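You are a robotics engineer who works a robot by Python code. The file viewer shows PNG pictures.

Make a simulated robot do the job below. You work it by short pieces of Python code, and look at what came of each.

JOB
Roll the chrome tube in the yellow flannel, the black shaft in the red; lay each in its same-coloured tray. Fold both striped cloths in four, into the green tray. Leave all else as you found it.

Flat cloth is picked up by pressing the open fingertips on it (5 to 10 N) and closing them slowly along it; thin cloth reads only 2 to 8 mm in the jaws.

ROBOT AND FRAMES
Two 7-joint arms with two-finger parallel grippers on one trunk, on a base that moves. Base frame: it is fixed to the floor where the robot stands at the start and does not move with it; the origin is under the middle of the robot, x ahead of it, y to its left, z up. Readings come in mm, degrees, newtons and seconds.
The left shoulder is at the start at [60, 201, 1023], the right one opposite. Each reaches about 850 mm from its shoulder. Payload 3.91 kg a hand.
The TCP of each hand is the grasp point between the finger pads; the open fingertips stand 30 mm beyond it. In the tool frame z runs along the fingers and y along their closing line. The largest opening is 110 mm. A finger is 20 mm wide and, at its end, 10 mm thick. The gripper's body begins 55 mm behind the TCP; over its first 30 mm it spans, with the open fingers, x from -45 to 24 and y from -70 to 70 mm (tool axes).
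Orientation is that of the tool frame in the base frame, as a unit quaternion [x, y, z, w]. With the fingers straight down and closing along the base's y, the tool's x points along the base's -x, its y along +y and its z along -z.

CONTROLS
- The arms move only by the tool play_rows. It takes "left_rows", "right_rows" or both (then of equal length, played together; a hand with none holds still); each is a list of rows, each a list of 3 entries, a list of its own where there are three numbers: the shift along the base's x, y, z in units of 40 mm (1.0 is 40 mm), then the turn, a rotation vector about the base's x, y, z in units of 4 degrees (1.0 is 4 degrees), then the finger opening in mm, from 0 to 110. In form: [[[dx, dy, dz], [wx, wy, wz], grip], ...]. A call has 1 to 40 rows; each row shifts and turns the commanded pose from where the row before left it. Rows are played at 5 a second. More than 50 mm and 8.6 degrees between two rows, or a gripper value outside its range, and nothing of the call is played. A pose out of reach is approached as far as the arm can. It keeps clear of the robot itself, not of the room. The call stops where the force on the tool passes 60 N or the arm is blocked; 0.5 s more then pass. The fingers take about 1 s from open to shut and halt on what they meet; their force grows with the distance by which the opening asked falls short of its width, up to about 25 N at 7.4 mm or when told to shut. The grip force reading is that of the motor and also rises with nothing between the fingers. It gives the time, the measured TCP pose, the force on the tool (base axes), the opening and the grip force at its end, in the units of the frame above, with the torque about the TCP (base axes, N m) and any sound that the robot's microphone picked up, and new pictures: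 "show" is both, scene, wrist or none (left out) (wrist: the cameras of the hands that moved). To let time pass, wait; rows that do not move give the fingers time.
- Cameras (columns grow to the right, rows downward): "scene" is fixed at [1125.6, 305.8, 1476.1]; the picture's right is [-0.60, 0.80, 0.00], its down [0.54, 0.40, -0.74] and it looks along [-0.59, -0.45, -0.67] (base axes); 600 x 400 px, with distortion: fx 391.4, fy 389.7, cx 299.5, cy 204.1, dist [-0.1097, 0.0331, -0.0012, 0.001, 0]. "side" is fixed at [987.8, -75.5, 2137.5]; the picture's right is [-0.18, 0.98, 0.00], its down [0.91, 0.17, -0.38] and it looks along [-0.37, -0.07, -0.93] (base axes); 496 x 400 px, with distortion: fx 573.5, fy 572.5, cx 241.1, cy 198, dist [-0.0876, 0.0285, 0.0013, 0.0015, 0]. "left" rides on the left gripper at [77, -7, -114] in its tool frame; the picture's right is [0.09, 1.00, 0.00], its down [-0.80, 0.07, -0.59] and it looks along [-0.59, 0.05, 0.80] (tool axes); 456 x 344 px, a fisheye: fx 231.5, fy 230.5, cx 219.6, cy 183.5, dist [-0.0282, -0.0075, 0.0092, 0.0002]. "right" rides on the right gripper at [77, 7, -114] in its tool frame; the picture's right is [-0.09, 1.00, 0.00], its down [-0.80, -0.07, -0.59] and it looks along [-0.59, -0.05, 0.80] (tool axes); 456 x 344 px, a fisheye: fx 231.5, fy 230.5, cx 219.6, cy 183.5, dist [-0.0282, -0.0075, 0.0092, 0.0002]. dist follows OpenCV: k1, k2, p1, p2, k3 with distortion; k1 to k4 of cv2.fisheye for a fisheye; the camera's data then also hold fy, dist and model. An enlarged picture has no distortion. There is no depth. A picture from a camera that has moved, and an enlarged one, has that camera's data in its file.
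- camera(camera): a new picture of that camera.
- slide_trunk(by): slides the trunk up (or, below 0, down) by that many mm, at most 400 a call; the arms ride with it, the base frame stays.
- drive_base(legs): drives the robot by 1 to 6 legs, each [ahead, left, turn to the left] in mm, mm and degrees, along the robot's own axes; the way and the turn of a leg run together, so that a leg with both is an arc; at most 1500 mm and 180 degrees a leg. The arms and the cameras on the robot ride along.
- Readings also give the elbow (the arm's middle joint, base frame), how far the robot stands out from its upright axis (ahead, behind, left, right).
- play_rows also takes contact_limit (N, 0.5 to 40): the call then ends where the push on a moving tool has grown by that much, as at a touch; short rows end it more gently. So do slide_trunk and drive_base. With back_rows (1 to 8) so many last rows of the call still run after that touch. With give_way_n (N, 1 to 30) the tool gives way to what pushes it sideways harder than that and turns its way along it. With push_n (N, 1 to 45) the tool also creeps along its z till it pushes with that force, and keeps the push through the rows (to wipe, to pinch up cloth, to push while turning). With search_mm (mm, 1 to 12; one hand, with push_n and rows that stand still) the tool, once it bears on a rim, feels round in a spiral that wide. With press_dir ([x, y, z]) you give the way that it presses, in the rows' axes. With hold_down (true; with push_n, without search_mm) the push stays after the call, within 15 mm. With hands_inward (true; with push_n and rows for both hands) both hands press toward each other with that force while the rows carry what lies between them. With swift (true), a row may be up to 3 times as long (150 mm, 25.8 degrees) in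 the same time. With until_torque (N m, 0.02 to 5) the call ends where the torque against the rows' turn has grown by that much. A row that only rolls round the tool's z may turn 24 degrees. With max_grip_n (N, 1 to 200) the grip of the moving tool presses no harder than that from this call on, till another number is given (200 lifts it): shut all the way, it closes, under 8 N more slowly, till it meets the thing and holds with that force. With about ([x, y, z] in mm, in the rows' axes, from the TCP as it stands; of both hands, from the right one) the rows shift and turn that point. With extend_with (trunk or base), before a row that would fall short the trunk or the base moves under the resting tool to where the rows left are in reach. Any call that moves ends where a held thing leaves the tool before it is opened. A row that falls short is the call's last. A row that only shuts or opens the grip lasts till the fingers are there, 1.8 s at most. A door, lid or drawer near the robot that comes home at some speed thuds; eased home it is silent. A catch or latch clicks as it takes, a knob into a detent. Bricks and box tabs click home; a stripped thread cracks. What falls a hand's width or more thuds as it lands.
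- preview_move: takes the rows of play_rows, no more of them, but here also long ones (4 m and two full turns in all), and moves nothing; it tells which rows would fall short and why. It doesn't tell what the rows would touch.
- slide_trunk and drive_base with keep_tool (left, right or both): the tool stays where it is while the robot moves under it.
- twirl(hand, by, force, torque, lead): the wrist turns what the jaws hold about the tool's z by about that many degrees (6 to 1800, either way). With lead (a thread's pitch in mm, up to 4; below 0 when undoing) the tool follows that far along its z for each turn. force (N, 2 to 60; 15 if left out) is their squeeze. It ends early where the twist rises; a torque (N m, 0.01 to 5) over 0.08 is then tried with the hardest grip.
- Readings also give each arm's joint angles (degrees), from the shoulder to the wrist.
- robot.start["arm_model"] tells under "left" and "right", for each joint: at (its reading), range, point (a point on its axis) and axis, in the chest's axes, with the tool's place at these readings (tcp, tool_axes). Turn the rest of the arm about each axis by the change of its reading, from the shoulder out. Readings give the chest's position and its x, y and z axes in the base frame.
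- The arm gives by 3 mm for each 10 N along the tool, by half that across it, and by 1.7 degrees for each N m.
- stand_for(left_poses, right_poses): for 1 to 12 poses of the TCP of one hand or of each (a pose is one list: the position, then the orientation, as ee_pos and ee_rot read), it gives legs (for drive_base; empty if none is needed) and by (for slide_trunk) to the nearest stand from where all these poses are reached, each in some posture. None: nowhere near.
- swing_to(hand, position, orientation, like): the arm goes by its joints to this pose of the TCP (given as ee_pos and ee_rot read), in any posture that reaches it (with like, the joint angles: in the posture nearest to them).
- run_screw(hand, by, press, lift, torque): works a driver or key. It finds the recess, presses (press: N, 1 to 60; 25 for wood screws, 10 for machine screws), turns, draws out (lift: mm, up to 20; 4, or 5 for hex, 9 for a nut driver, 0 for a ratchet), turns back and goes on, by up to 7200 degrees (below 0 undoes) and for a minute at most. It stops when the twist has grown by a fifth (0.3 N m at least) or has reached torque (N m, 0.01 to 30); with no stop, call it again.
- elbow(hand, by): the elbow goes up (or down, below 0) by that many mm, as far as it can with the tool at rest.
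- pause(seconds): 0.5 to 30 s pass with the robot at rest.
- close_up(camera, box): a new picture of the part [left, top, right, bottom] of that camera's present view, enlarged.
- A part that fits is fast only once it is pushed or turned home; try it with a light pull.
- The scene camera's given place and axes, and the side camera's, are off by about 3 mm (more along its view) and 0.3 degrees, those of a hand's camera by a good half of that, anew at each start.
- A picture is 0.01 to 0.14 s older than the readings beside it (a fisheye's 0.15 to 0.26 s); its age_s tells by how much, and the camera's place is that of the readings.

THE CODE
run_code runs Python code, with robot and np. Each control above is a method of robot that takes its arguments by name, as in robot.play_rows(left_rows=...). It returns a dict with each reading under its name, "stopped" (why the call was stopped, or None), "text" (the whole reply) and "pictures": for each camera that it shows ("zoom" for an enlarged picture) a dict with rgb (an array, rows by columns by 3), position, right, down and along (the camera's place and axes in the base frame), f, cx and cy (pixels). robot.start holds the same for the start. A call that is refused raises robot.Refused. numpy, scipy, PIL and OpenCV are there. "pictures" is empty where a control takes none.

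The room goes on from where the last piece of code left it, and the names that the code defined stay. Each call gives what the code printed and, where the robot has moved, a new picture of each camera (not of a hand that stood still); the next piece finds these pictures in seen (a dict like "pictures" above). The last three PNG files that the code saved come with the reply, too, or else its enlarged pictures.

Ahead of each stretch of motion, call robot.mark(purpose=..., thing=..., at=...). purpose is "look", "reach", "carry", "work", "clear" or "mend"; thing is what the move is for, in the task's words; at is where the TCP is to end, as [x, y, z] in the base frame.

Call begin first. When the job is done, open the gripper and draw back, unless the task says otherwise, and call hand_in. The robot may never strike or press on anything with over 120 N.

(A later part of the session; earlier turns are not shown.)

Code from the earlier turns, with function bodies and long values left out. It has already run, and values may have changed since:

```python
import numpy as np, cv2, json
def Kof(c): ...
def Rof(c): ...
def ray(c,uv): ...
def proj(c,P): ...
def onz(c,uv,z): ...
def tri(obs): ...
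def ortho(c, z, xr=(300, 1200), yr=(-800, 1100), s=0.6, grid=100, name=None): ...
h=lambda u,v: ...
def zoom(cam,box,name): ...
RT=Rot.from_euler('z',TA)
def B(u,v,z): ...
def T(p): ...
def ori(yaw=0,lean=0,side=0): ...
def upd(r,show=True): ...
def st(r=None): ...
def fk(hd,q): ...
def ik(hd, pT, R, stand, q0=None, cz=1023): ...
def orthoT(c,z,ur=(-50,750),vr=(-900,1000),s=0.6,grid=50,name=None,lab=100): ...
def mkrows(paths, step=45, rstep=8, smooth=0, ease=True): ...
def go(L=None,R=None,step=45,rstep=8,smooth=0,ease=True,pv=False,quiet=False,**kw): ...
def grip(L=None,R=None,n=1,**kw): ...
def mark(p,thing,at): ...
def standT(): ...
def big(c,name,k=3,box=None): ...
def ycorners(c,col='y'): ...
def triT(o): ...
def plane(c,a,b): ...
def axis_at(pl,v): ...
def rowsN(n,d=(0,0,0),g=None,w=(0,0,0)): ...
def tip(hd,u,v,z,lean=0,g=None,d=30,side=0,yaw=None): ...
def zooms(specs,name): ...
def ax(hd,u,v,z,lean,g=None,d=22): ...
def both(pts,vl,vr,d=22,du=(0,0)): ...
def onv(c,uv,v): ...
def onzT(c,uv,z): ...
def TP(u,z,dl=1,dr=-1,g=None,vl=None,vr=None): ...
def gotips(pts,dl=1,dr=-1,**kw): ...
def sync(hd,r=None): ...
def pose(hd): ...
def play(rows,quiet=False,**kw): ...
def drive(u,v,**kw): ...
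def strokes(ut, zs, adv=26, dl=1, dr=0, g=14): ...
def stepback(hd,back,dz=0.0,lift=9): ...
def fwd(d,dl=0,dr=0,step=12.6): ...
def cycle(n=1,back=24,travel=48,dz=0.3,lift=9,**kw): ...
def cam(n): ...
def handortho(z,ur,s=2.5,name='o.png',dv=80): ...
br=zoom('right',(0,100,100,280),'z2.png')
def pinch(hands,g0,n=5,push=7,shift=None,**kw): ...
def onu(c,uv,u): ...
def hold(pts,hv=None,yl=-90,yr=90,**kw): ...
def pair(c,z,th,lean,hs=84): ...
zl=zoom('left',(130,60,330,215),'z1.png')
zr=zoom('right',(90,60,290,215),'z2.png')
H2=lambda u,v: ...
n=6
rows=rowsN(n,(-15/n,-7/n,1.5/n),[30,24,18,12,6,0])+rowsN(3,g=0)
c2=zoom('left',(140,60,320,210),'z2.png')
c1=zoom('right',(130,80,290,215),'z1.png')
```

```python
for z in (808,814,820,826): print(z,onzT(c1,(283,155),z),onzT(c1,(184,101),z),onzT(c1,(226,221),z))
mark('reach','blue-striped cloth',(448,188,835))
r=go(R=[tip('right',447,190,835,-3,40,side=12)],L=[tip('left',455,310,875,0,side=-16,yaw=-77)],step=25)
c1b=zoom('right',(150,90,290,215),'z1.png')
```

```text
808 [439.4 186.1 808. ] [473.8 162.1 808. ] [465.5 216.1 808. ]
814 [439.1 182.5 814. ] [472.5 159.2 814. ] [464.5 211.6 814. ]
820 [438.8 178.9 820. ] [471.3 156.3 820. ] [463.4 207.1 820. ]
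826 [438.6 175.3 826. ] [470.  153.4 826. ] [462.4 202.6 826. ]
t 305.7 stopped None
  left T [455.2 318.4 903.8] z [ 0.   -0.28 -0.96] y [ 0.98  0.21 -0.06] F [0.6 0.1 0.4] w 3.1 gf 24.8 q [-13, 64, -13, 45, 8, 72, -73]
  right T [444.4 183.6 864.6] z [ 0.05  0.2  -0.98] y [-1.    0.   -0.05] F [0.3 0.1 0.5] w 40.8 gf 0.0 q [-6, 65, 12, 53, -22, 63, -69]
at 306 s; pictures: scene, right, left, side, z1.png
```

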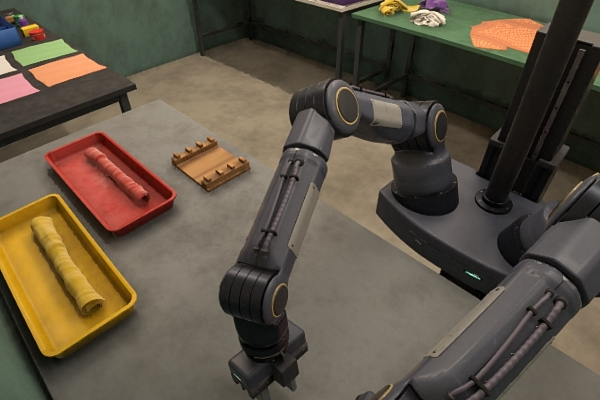

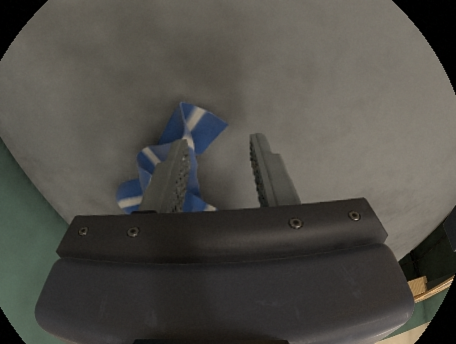

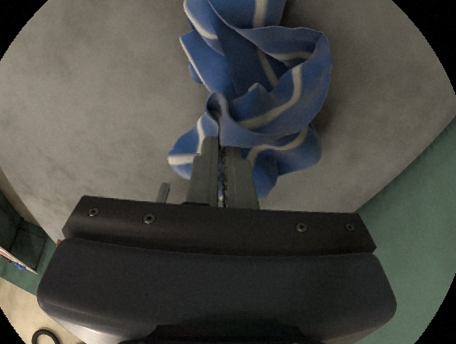

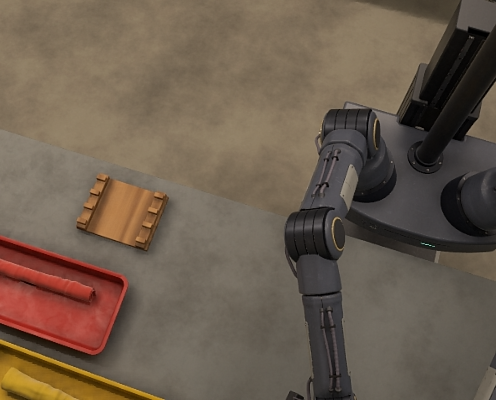

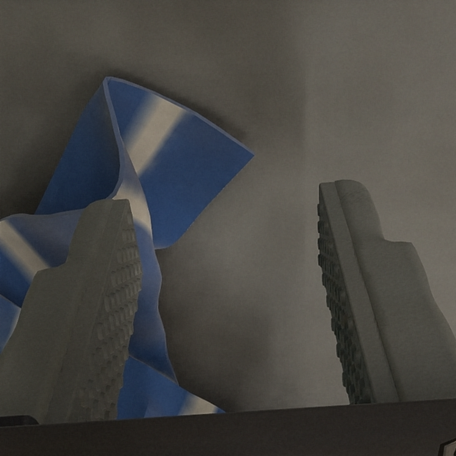

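```python
print('corner',triT([(c1,(283,155)),(c1b,(253,155))]))
print('tip',triT([(c1,(184,101)),(c1b,(106,79))]))
print('ridge',triT([(c1,(196,172)),(c1b,(123,172))]))
print('stripe edge',triT([(c1,(227,120)),(c1b,(170,101))]))
print('base',triT([(c1,(226,221)),(c1b,(166,247))]))
_=orthoT(c1b,808,ur=(410,510),vr=(140,250),s=6,grid=10,lab=20,name='o.png')
```

```text
corner (array([439.6, 183.6, 812.2]), array([0.4, 0.4]))
tip (array([472.7, 160.6, 812.2]), array([0.5, 0.5]))
ridge (array([476.8, 196.2, 799.3]), array([0.9, 0.9]))
stripe edge (array([460.2, 173.1, 802.5]), array([0.2, 0.2]))
base (array([464.6, 208.6, 817.3]), array([0.8, 0.8]))
at 306 s; pictures: o.png
```

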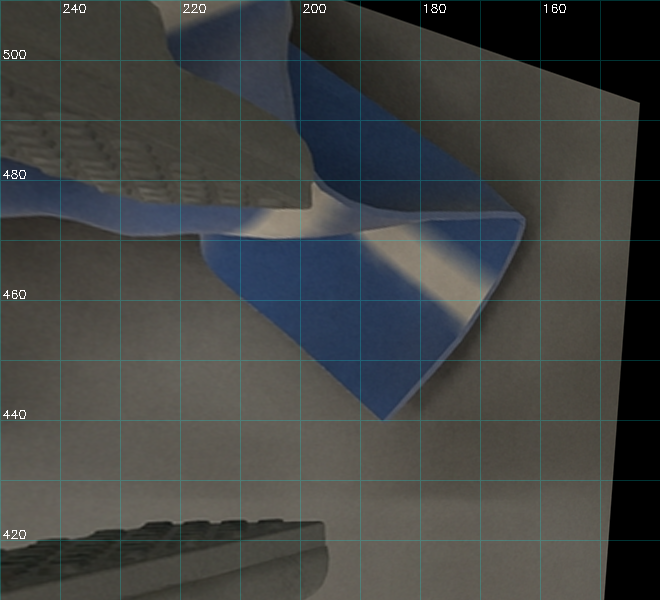

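```python
r=go(R=[tip('right',445,185,818,-3,33,side=10),tip('right',446,185,804,-3,32,side=8)],step=[10,7],ease=False)
c1b=zoom('right',(160,90,290,210),'z1.png')
```

```text
t 306.9 stopped None
  left T [454.9 318.4 904. ] z [ 0.   -0.28 -0.96] y [ 0.98  0.21 -0.06] F [0.4 0.1 0.4] w 3.1 gf 25.1 q [-13, 64, -13, 45, 8, 72, -73]
  right T [443.8 181.5 833.7] z [ 0.05  0.14 -0.99] y [-1.   -0.   -0.05] F [-0.2  0.1  0.4] w 32.6 gf 0.0 q [-8, 68, 9, 52, -24, 61, -68]
at 307 s; pictures: scene, right, side, z1.png
```

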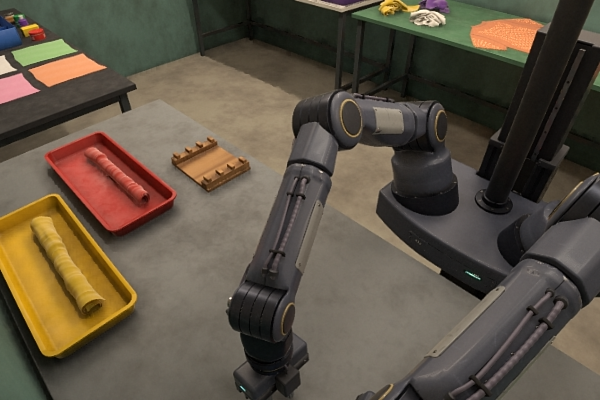

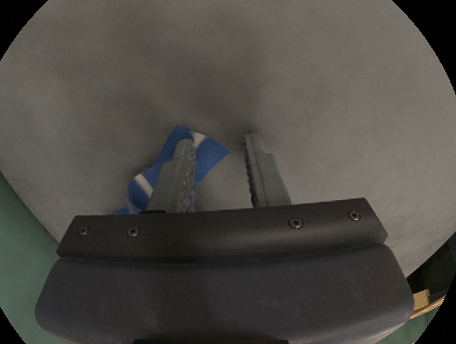

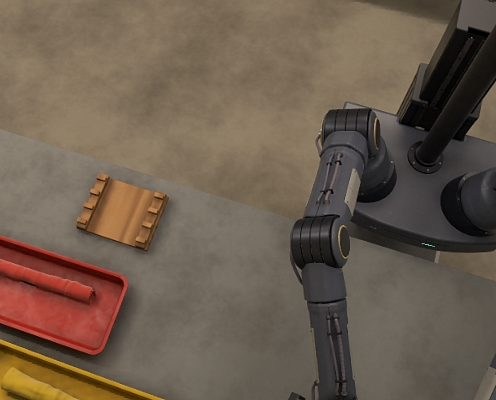

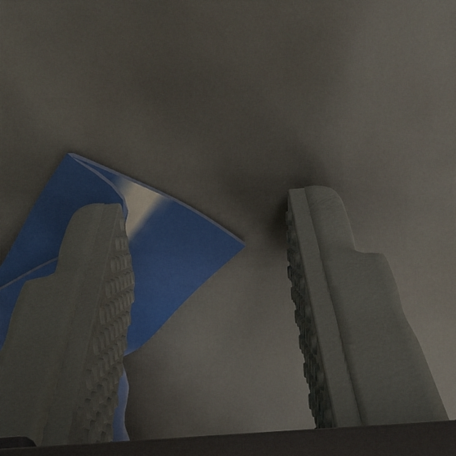

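```python
n=6
rows=rowsN(n,(15/n,0,-1.0/n),[27,22,17,12,6,0])+rowsN(3,g=0)
r=play({'right':rows})
r=go(R=[tip('right',456,180,835,-4,side=8)],step=12)
c1b=zoom('right',(140,80,290,215),'z1.png')
```

```text
t 308.8 stopped None
  left T [454.8 318.3 904. ] z [ 0.   -0.28 -0.96] y [ 0.98  0.21 -0.06] F [0.5 0.1 0.4] w 3.1 gf 25.0 q [-13, 64, -13, 45, 8, 72, -73]
  right T [459.1 180.5 833.4] z [ 0.05  0.14 -0.99] y [-1.   -0.   -0.05] F [-0.9 -0.2  2.9] w 0.0 gf 19.8 q [-8, 71, 9, 46, -24, 64, -70]
t 310.0 stopped None
  left T [454.8 318.4 904. ] z [ 0.   -0.28 -0.96] y [ 0.98  0.21 -0.06] F [ 0.4 -0.   0.2] w 3.1 gf 24.9 q [-13, 64, -13, 45, 8, 72, -73]
  right T [453.8 176.4 864.8] z [ 0.06  0.14 -0.99] y [-1.   -0.   -0.06] F [-0.3 -0.1  0.3] w 0.0 gf 20.1 q [-8, 66, 10, 49, -24, 65, -69]
at 310 s; pictures: scene, right, side, z1.png
```

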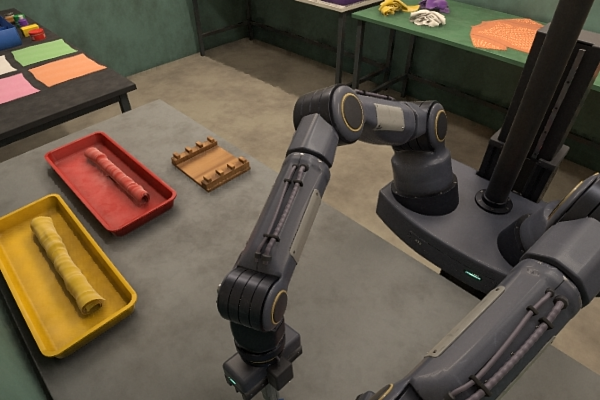

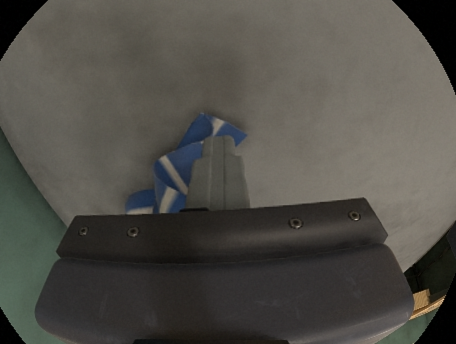

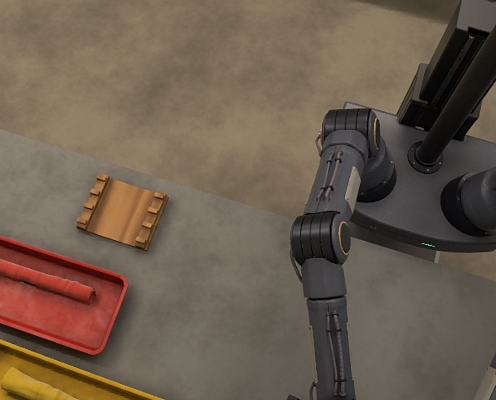

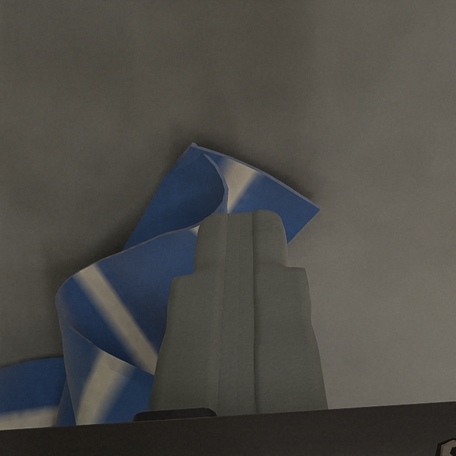

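```python
mark('mend','blue-striped cloth',(450,190,890))
r=go(L=[tip('left',462,335,930,-4,side=-12,yaw=-80),tip('left',465,375,1000,-10,side=-8,yaw=-85)],R=[tip('right',448,178,850,-4,22,side=8),tip('right',445,190,865,-3,42,side=8)],step=25,smooth=1)
c1b=zoom('right',(100,60,310,215),'z1.png'); c2=zoom('left',(120,60,330,215),'z2.png')
```

```text
t 311.9 stopped None
  left T [ 459.8  379.5 1029.4] z [ 0.17 -0.14 -0.98] y [0.98 0.08 0.16] F [ 0.6 -0.1  0.1] w 3.1 gf 25.1 q [-17, 51, -18, 45, 2, 76, -82]
  right T [443.4 186.1 894.5] z [ 0.05  0.15 -0.99] y [-1.   -0.   -0.06] F [ 0.1 -0.1  0.2] w 41.8 gf 0.1 q [-10, 63, 10, 51, -23, 68, -67]
at 312 s; pictures: scene, right, left, side, z1.png, z2.png
```

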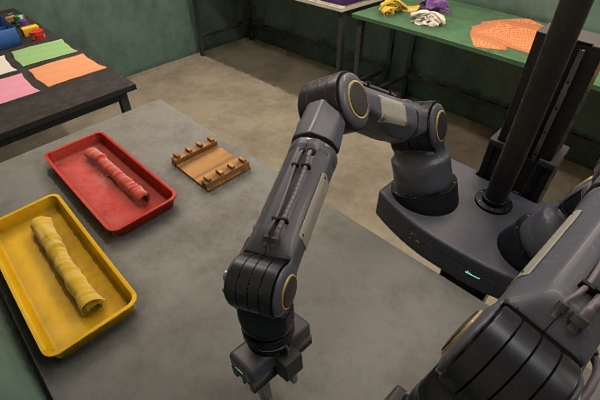

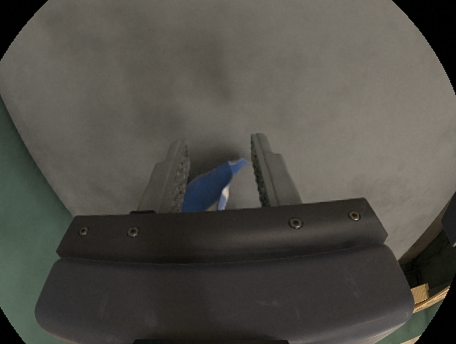

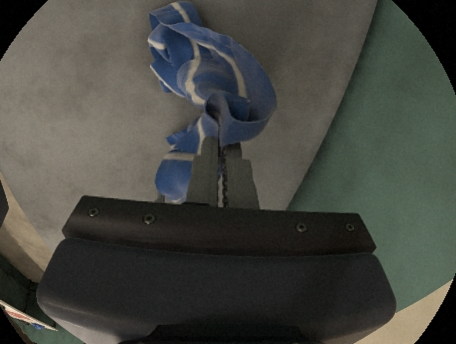

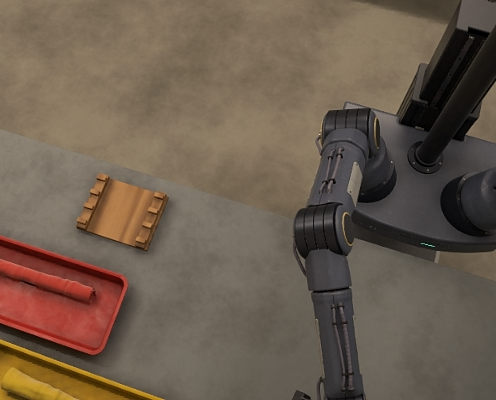

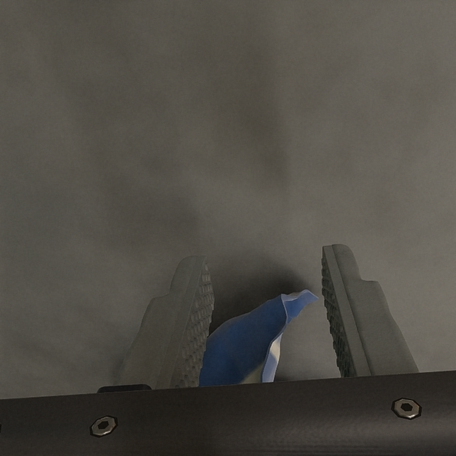

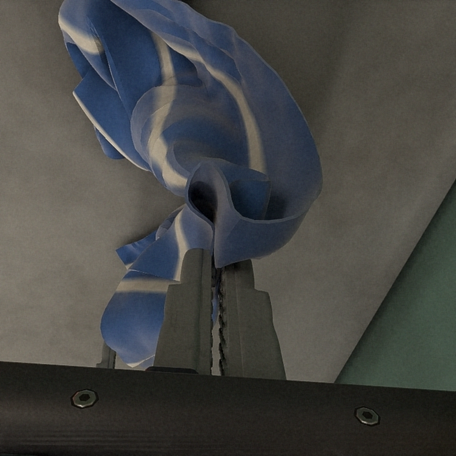

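```python
st()
cl=cam('left'); cr=cam('right'); cs=cam('scene')
from PIL import Image
im=np.hstack([cl['rgb'],cr['rgb']])
Image.fromarray(im).resize((im.shape[1]*2,im.shape[0]*2),Image.LANCZOS).save('lr.png')
Image.fromarray(cs['rgb']).resize((1200,800),Image.LANCZOS).save('sc.png')
```

```text
t 311.9 stopped None
  left T [ 459.8  379.5 1029.4] z [ 0.17 -0.14 -0.98] y [0.98 0.08 0.16] F [ 0.6 -0.1  0.1] w 3.1 gf 25.1 q [-17, 51, -18, 45, 2, 76, -82]
  right T [443.4 186.1 894.5] z [ 0.05  0.15 -0.99] y [-1.   -0.   -0.06] F [ 0.1 -0.1  0.2] w 41.8 gf 0.1 q [-10, 63, 10, 51, -23, 68, -67]
at 313 s; pictures: lr.png, sc.png
```

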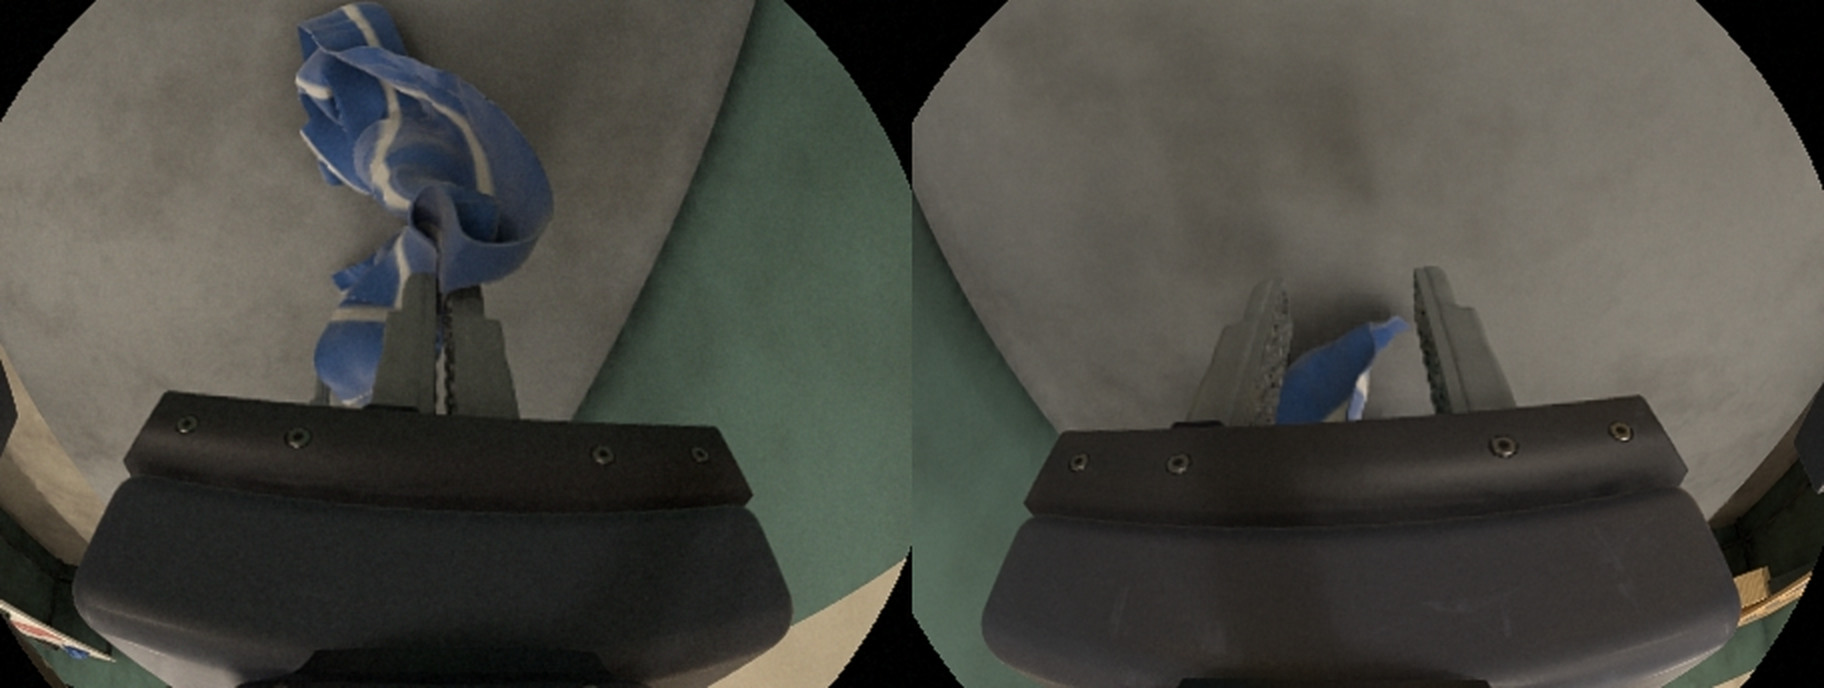

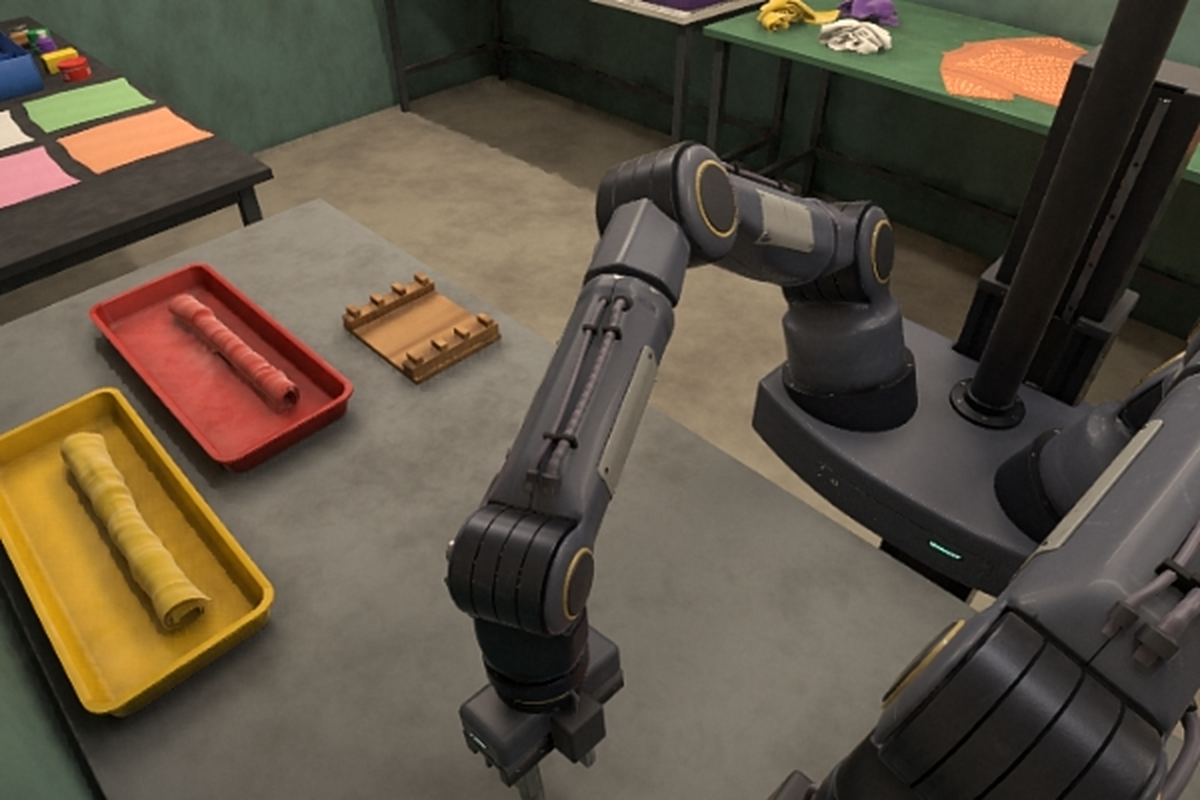

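```python
zl,zr=zooms([('left',(130,110,250,215)),('right',(160,115,280,220))],'z.png')
print(zl['rgb'].shape,zr['rgb'].shape)
zs=zoom('side',(250,250,496,400),'zs.png')
for z in (802,820,840,860): print(z,onzT(cr,(249,161),z), onzT(cl,(175,202),z))
```

```text
(456, 456, 3) (456, 456, 3)
802 [421.8 251.8 802. ] [447.2  83.2 802. ]
820 [422.7 237.  820. ] [446.3 104.6 820. ]
840 [423.7 220.5 840. ] [445.2 128.4 840. ]
860 [424.7 204.1 860. ] [444.1 152.2 860. ]
at 313 s; pictures: z.png, zs.png
```

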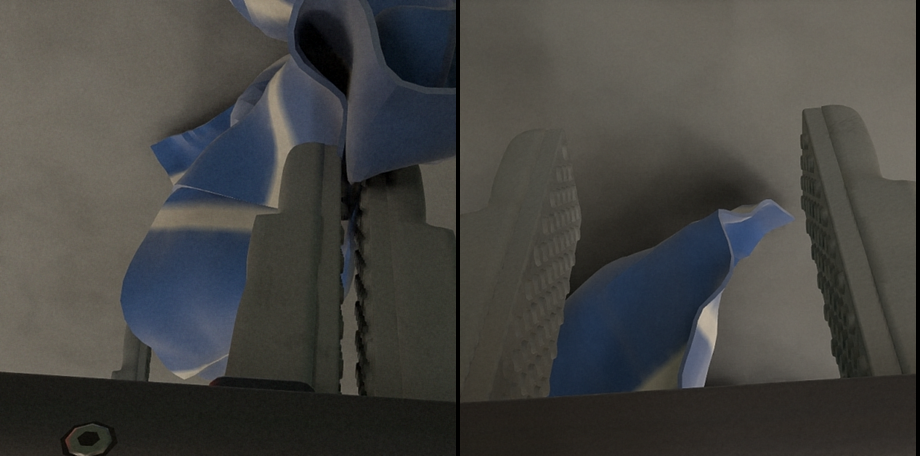

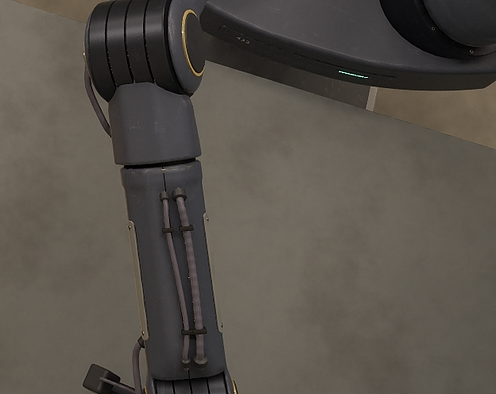

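```python
print(triT([(zl,(151,146)),(zr,(332,216))]))
print(triT([(zl,(174,187)),(zr,(332,216))]))
for z in (802,810,820,840,860): print(z,onzT(zl,(151,146),z), onzT(zr,(332,216),z), onzT(zr,(260,211),z))
a=zoom('left',(155,125,205,175),'a.png'); b=zoom('right',(205,145,265,205),'b.png')
print(T(cl['position']),T(cr['position']))
```

```text
(array([423.6, 251.6, 805.4]), array([1.5, 1.5]))
(array([429.3, 239.7, 820. ]), array([6.5, 6.5]))
802 [425.1 249.4 802. ] [422.  254.5 802. ] [443.4 251.4 802. ]
810 [425.2 254.8 810. ] [422.4 247.8 810. ] [442.9 244.9 810. ]
820 [425.4 261.6 820. ] [422.9 239.4 820. ] [442.3 236.7 820. ]
840 [425.7 275.2 840. ] [423.8 222.7 840. ] [441.  220.2 840. ]
860 [425.9 288.8 860. ] [424.8 206.  860. ] [439.8 203.8 860. ]
[ 429.94312762  470.44837869 1127.4       ] [431.38328724  93.34103861 994.6       ]
at 313 s; pictures: a.png, b.png
```

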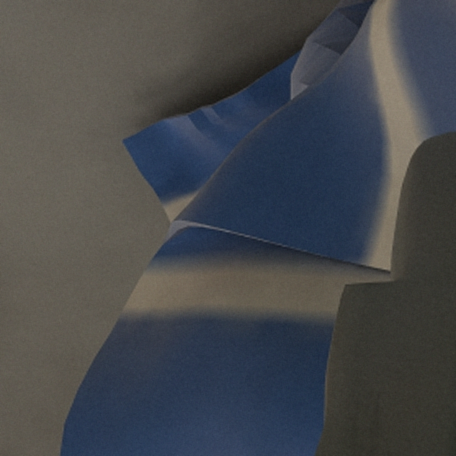

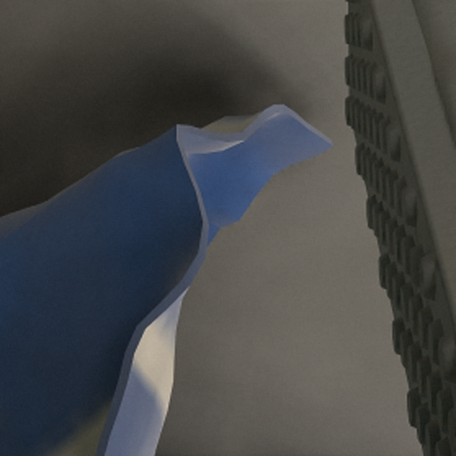

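```python
print('corner',triT([(a,(123,141)),(b,(332,146))]))
print('stripe',triT([(a,(163,205)),(b,(255,119))]))
print('fold',triT([(a,(177,222)),(b,(178,125))]))
for pa in [(160,120),(205,104),(250,76),(290,48)]:
    print(pa,[onzT(a,pa,z) for z in (802,812)])
for pb in [(272,177),(240,222),(208,240),(280,106)]:
    print(pb,[onzT(b,pb,z) for z in (802,812,830)])
# epipolar: for the edge points in right picture, show the line in the left picture
im=zl['rgb'].copy()
for pb,col in [((178,125),(255,0,0)),((205,245),(0,255,0)),((150,325),(255,255,0)),((280,106),(255,0,255)),((255,119),(0,255,255))]:
    for z in range(800,930,10):
        p=proj(zl,np.array([onz(b,pb,z)]))[0]
        cv2.circle(im,(int(p[0]),int(p[1])),3 if z%50==0 else 1,col,-1)
Image.fromarray(im).resize((912,912),Image.LANCZOS).save('e.png')
```

```text
corner (array([423.3, 252. , 806.5]), array([1.7, 1.7]))
stripe (array([433. , 240.8, 813.5]), array([0.7, 0.7]))
fold (array([439.7, 238.6, 816.8]), array([3., 3.]))
(160, 120) [array([432.7, 255.1, 802. ]), array([432.6, 261.7, 812. ])]
(205, 104) [array([442.2, 259.9, 802. ]), array([441.9, 266.4, 812. ])]
(250, 76) [array([451.5, 267.7, 802. ]), array([450.9, 274. , 812. ])]
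(290, 48) [array([459.6, 275.3, 802. ]), array([458.7, 281.3, 812. ])]
(272, 177) [array([430.2, 261.4, 802. ]), array([430.3, 252.7, 812. ]), array([430.4, 237. , 830. ])]
(240, 222) [array([435.3, 270.3, 802. ]), array([435.1, 261.1, 812. ]), array([434.7, 244.5, 830. ])]
(208, 240) [array([440.4, 273.8, 802. ]), array([439.9, 264.4, 812. ]), array([439.1, 247.6, 830. ])]
(280, 106) [array([428.8, 247.9, 802. ]), array([428.9, 239.9, 812. ]), array([429.2, 225.5, 830. ])]
at 313 s; pictures: e.png
```

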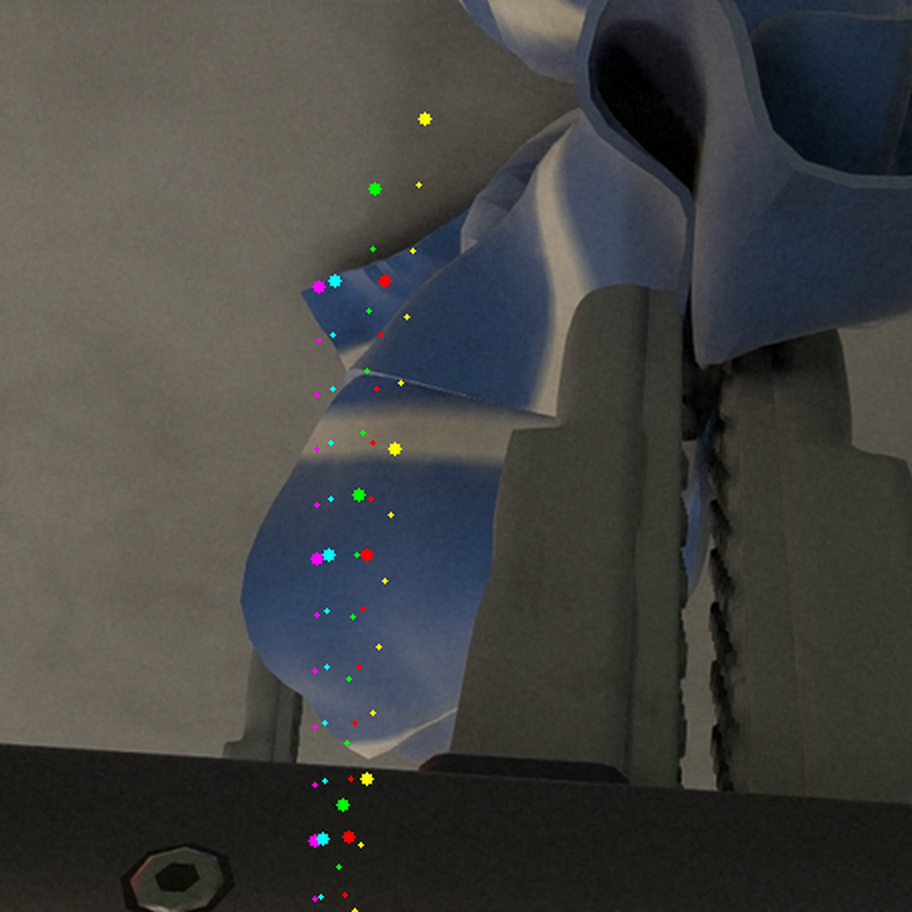

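```python
from scipy.spatial.transform import Rotation as Rot
def tilt(yaw,ang,dirdeg):
    # vertical hand with yaw, wrist tilted by ang toward table direction dirdeg
    ax=np.array([-np.sin(np.radians(dirdeg)),np.cos(np.radians(dirdeg)),0])
    return RT*Rot.from_rotvec(ax*np.radians(ang))*RT.inv()*ori(yaw,0,0)
def tipR(u,v,z,R_,g=None,d=30):
    zt=(RT.inv()*R_).apply([0,0,1]); return (np.array([u,v,z],float)-d*zt,R_,g)
Rg=tilt(37,30,217)
print((RT.inv()*Rg).as_matrix().round(2))
sn=lambda s,n:(0.8*s-0.6*n,0.6*s+0.8*n)
W=[tipR(*sn(462,-72),842,Rg,52)]
go(R=W,pv=True)
```

```text
[[-0.69 -0.6   0.4 ]
 [-0.52  0.8   0.3 ]
 [-0.5   0.   -0.87]]
9 rows: every row is in reach
at 313 s; pictures: scene, side
```

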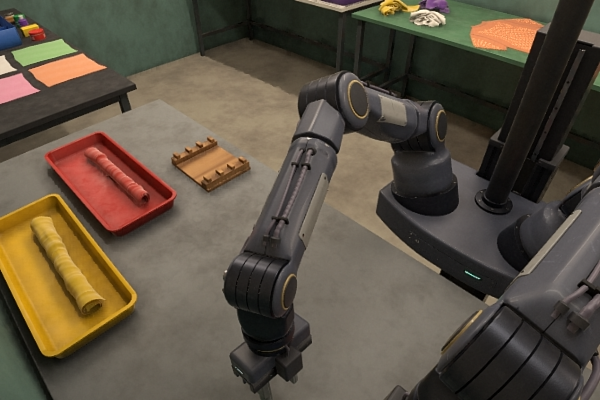

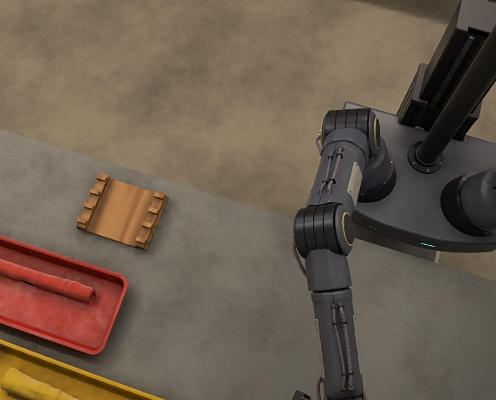

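```python
mark('reach','second corner of the blue striped cloth',(424,238,848))
go(R=W)
c=cam('right')
r1=zoom('right',(130,60,330,220),'r1.png')
l1=zoom('left',(130,110,250,215),'l1.png')
```

```text
t 315.1 stopped None
  left T [ 459.8  379.6 1029. ] z [ 0.17 -0.14 -0.98] y [0.98 0.08 0.16] F [0.5 0.1 0.3] w 3.1 gf 25.2 q [-17, 52, -18, 45, 2, 76, -82]
  right T [400.2 210.3 868.1] z [ 0.4   0.3  -0.87] y [-0.6  0.8 -0. ] F [ 0.4 -0.5  0.2] w 52.0 gf 0.0 q [-16, 51, -3, 87, -12, 20, -15]
at 315 s; pictures: scene, right, side, r1.png, l1.png
```

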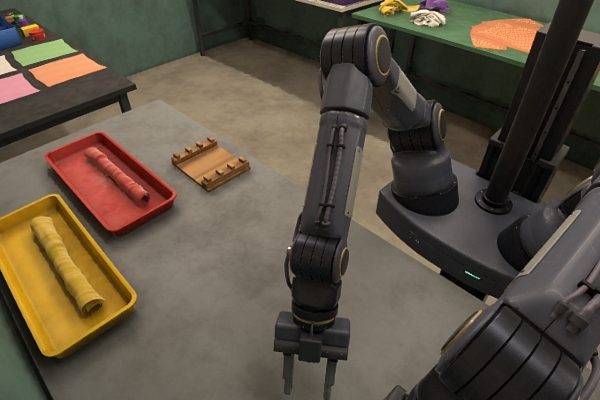

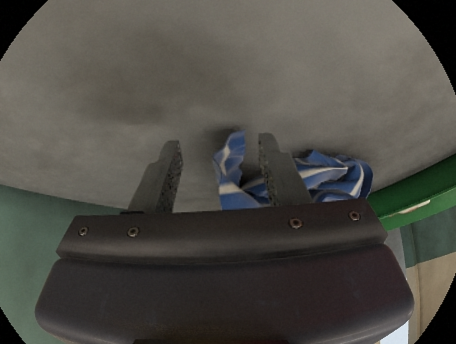

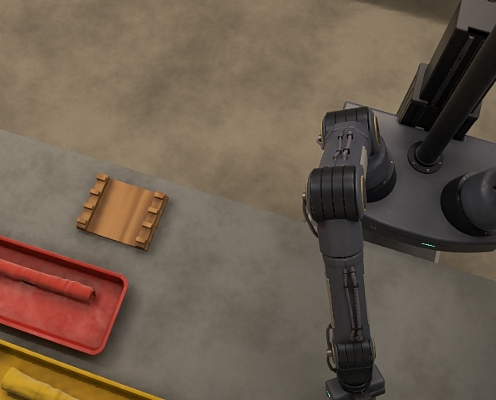

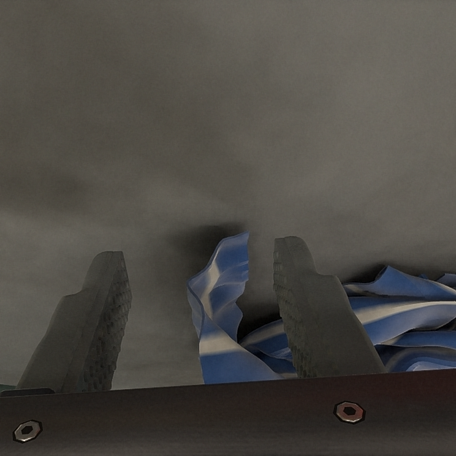

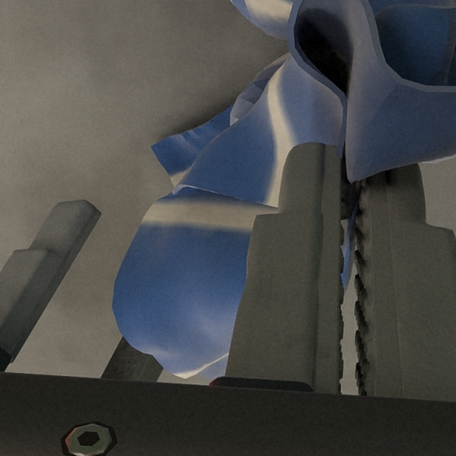

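```python
r2=zoom('right',(185,120,275,210),'r2.png')
im=r2['rgb'].copy()
for pb,col in [((332,146),(255,255,255)),((178,125),(255,0,0)),((205,245),(0,255,0)),((150,325),(255,255,0)),((280,106),(255,0,255)),((255,119),(0,255,255))]:
    for z in range(800,900,5):
        p=proj(r2,np.array([onz(b,pb,z)]))[0]
        cv2.circle(im,(int(p[0]),int(p[1])),3 if z%50==0 else 1,col,-1)
Image.fromarray(im).resize((912,912),Image.LANCZOS).save('e.png')
```

```text
at 315 s; pictures: r2.png, e.png
```

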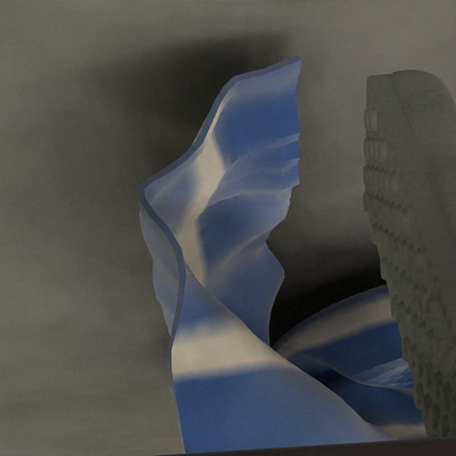

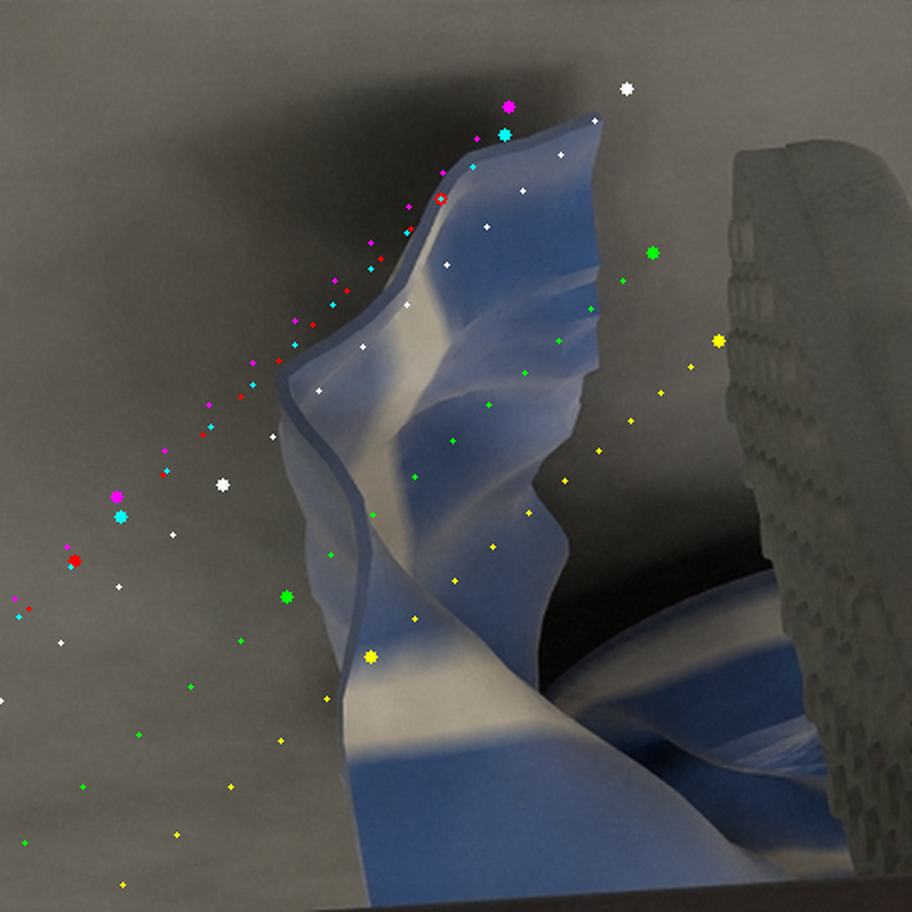

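```python
tosn=lambda p:(round(0.8*p[0]+0.6*p[1],1),round(-0.6*p[0]+0.8*p[1],1),p[2])
for nm,pb,pr in [('corner',(332,146),(300,59)),('bend',(280,106),(232,79)),('fold',(178,125),(141,188)),('e1',(205,245),(180,262)),('stripe2',(150,325),(173,340))]:
    p,res=triT([(b,pb),(r2,pr)]); print(nm,p,tosn(p),res)
```

```text
corner [421.5 253.9 804.4] (np.float64(489.5), np.float64(-49.8), np.float64(804.4)) [0.1 0.1]
bend [428.9 243.8 807.5] (np.float64(489.4), np.float64(-62.3), np.float64(807.5)) [0.2 0.2]
fold [442.1 231.6 826.2] (np.float64(492.6), np.float64(-80.0), np.float64(826.2)) [0.6 0.6]
e1 [438.9 237.6 841.4] (np.float64(493.7), np.float64(-73.3), np.float64(841.4)) [0.1 0.1]
stripe2 [445.6 239.8 852.9] (np.float64(500.4), np.float64(-75.5), np.float64(852.9)) [0. 0.]
at 315 s; pictures: none, as the robot has not moved
```

```python
Rg=tilt(37,34,217)
mark('reach','second corner of the blue striped cloth',(430,239,836))
go(R=[tipR(*sn(480,-67),820,Rg,52),tipR(*sn(505,-67),811,Rg,52)],step=25,quiet=True)
play({'right':rowsN(5,g=[40,28,16,6,0])+rowsN(3,g=0)})
r1=zoom('right',(160,100,290,220),'r1.png')
l1=zoom('left',(130,110,250,215),'l1.png')
```

```text
t 318.8 stopped None
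  left T [ 459.8  379.6 1029.1] z [ 0.17 -0.14 -0.98] y [0.98 0.08 0.16] F [ 0.5 -0.2  0.4] w 3.1 gf 24.9 q [-17, 51, -18, 45, 2, 76, -82]
  right T [429.8 239.6 836.2] z [ 0.45  0.34 -0.83] y [-0.6  0.8  0. ] F [ 0.2 -0.5  0.2] w 2.0 gf 25.3 q [-16, 59, -2, 81, -12, 14, -16]
at 319 s; pictures: scene, right, side, r1.png, l1.png
```

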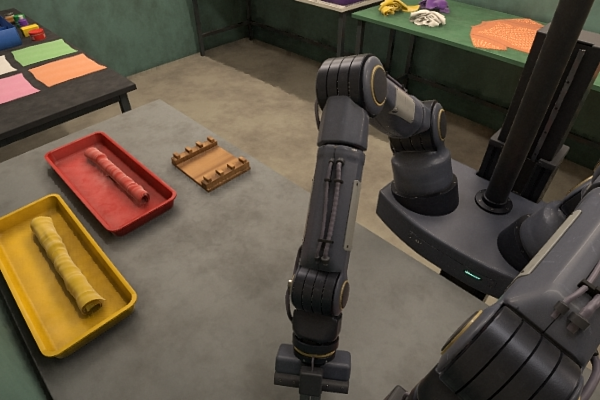

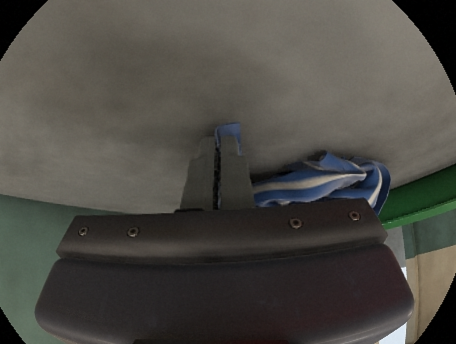

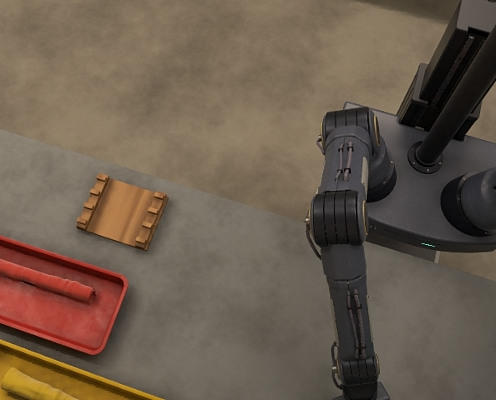

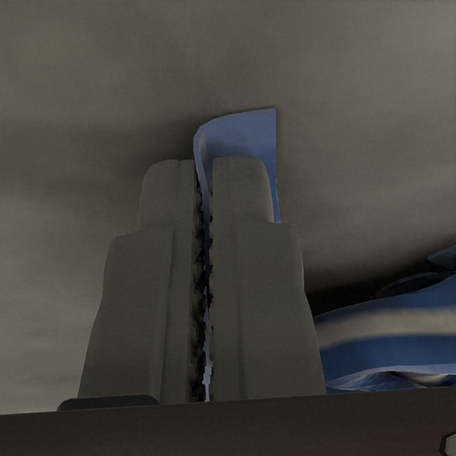

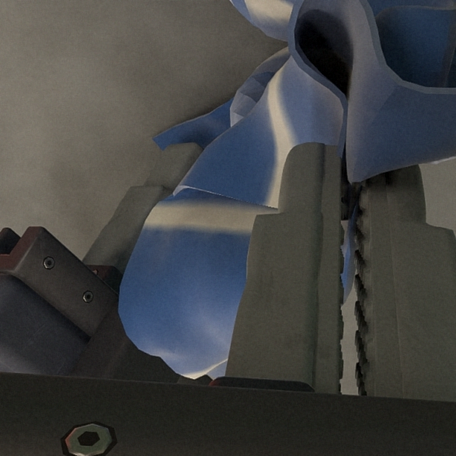

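```python
Lw=[tip('left',460,372,1040,-18,side=-4,yaw=-88),tip('left',450,358,1130,-35),tip('left',435,348,1230,-50)]
Rw=[tipR(440,205,930,tilt(55,28,205)),tip('right',440,150,1090,-35,yaw=78),tip('right',435,124,1230,-50)]
go(L=Lw,R=Rw,smooth=1,pv=True)
mark('work','blue striped cloth: lift by two corners to spread it',(412,124,1249))
go(L=Lw,R=Rw,smooth=1)
```

```text
11 rows: every row is in reach
t 321.5 stopped None
  left T [ 411.9  348.2 1249.9] z [ 0.76  0.   -0.65] y [0.65 0.   0.76] F [ 0.5 -1.1  0.5] w 3.1 gf 24.8 q [-47, 25, -32, 68, -23, 49, -67]
  right T [ 411.5  124.  1249.9] z [ 0.77 -0.   -0.64] y [-0.64  0.   -0.77] F [ 0.   0.  -0.8] w 2.0 gf 24.7 q [-30, 23, -4, 68, -41, 54, -57]
at 322 s; pictures: scene, right, left, side
```

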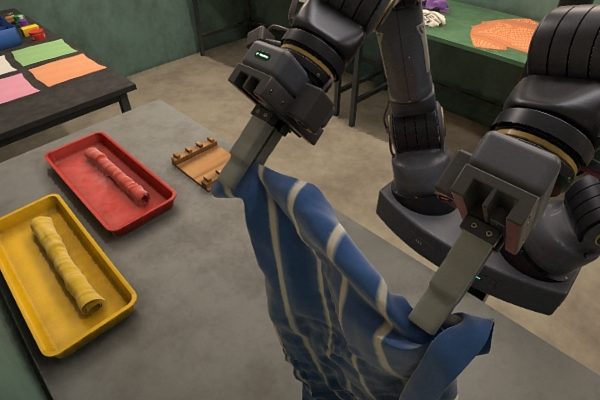

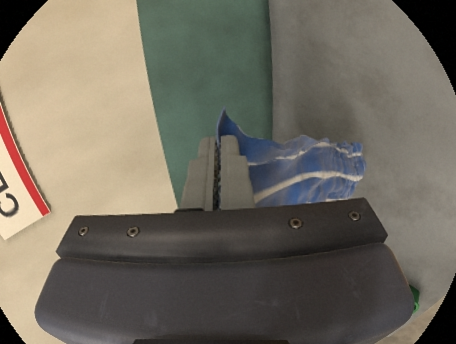

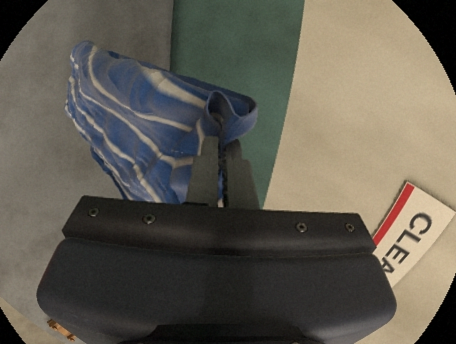

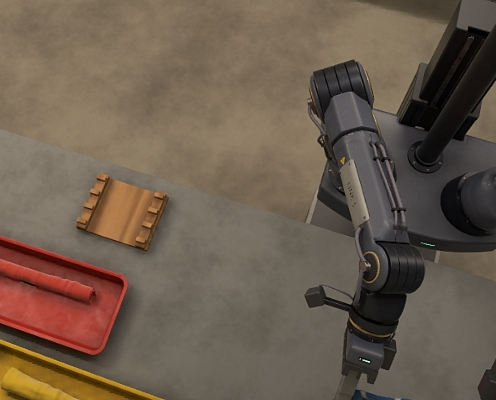

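```python
s1=zoom('scene',(190,140,520,400),'s1.png')
l1=zoom('left',(40,20,280,230),'l1.png')
r1=zoom('right',(190,80,390,230),'r1.png')
```

```text
at 325 s; pictures: s1.png, l1.png, r1.png
```

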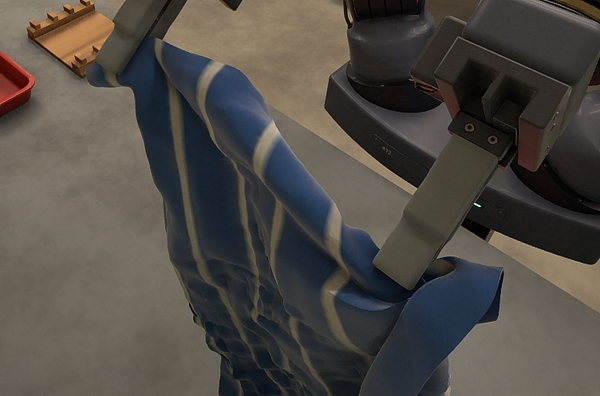

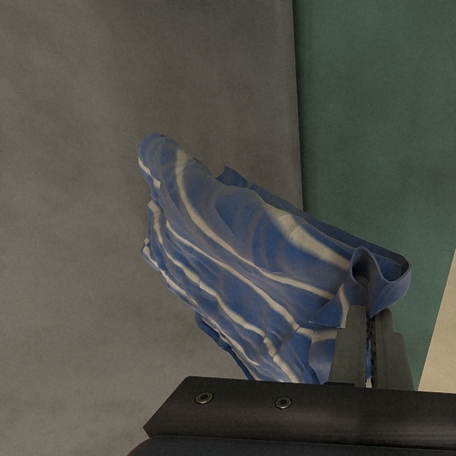

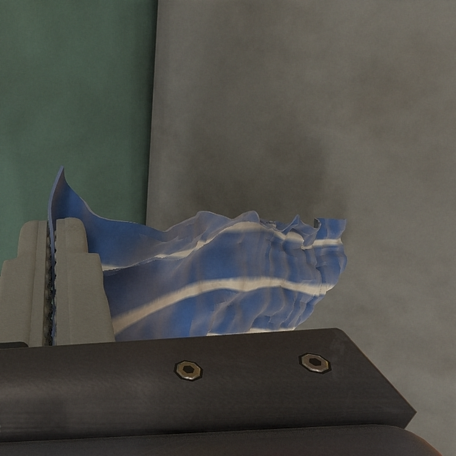

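```python
for u in (400,420,435,450,470):
    print(u,onu(r1,(345,220),u),onu(r1,(345,262),u),onu(l1,(228,168),u),onu(l1,(140,150),u),onu(l1,(143,255),u))
l2=zoom('left',(55,30,175,150),'l2.png')
l3=zoom('left',(160,70,280,190),'l3.png')
r2=zoom('right',(290,115,380,205),'r2.png')
```

```text
400 [400.  202.5 957.1] [400.  268.2 899.7] [ 400.   417.  1161.7] [ 400.   418.2 1039.6] [400.  320.4 932.3]
420 [420.  241.2 867.7] [420.  323.2 796. ] [ 420.   415.1 1122.2] [420.  416.5 969.2] [420.  293.8 834.5]
435 [435.  270.2 800.6] [435.  364.5 718.2] [ 435.   413.6 1092.5] [435.  415.2 916.3] [435.  273.9 761.3]
450 [450.  299.2 733.5] [450.  405.7 640.4] [ 450.   412.1 1062.9] [450.  413.9 863.5] [450.  254.1 688. ]
470 [470.  337.8 644.1] [470.  460.7 536.7] [ 470.   410.1 1023.4] [470.  412.2 793. ] [470.  227.5 590.3]
at 325 s; pictures: l2.png, l3.png, r2.png
```

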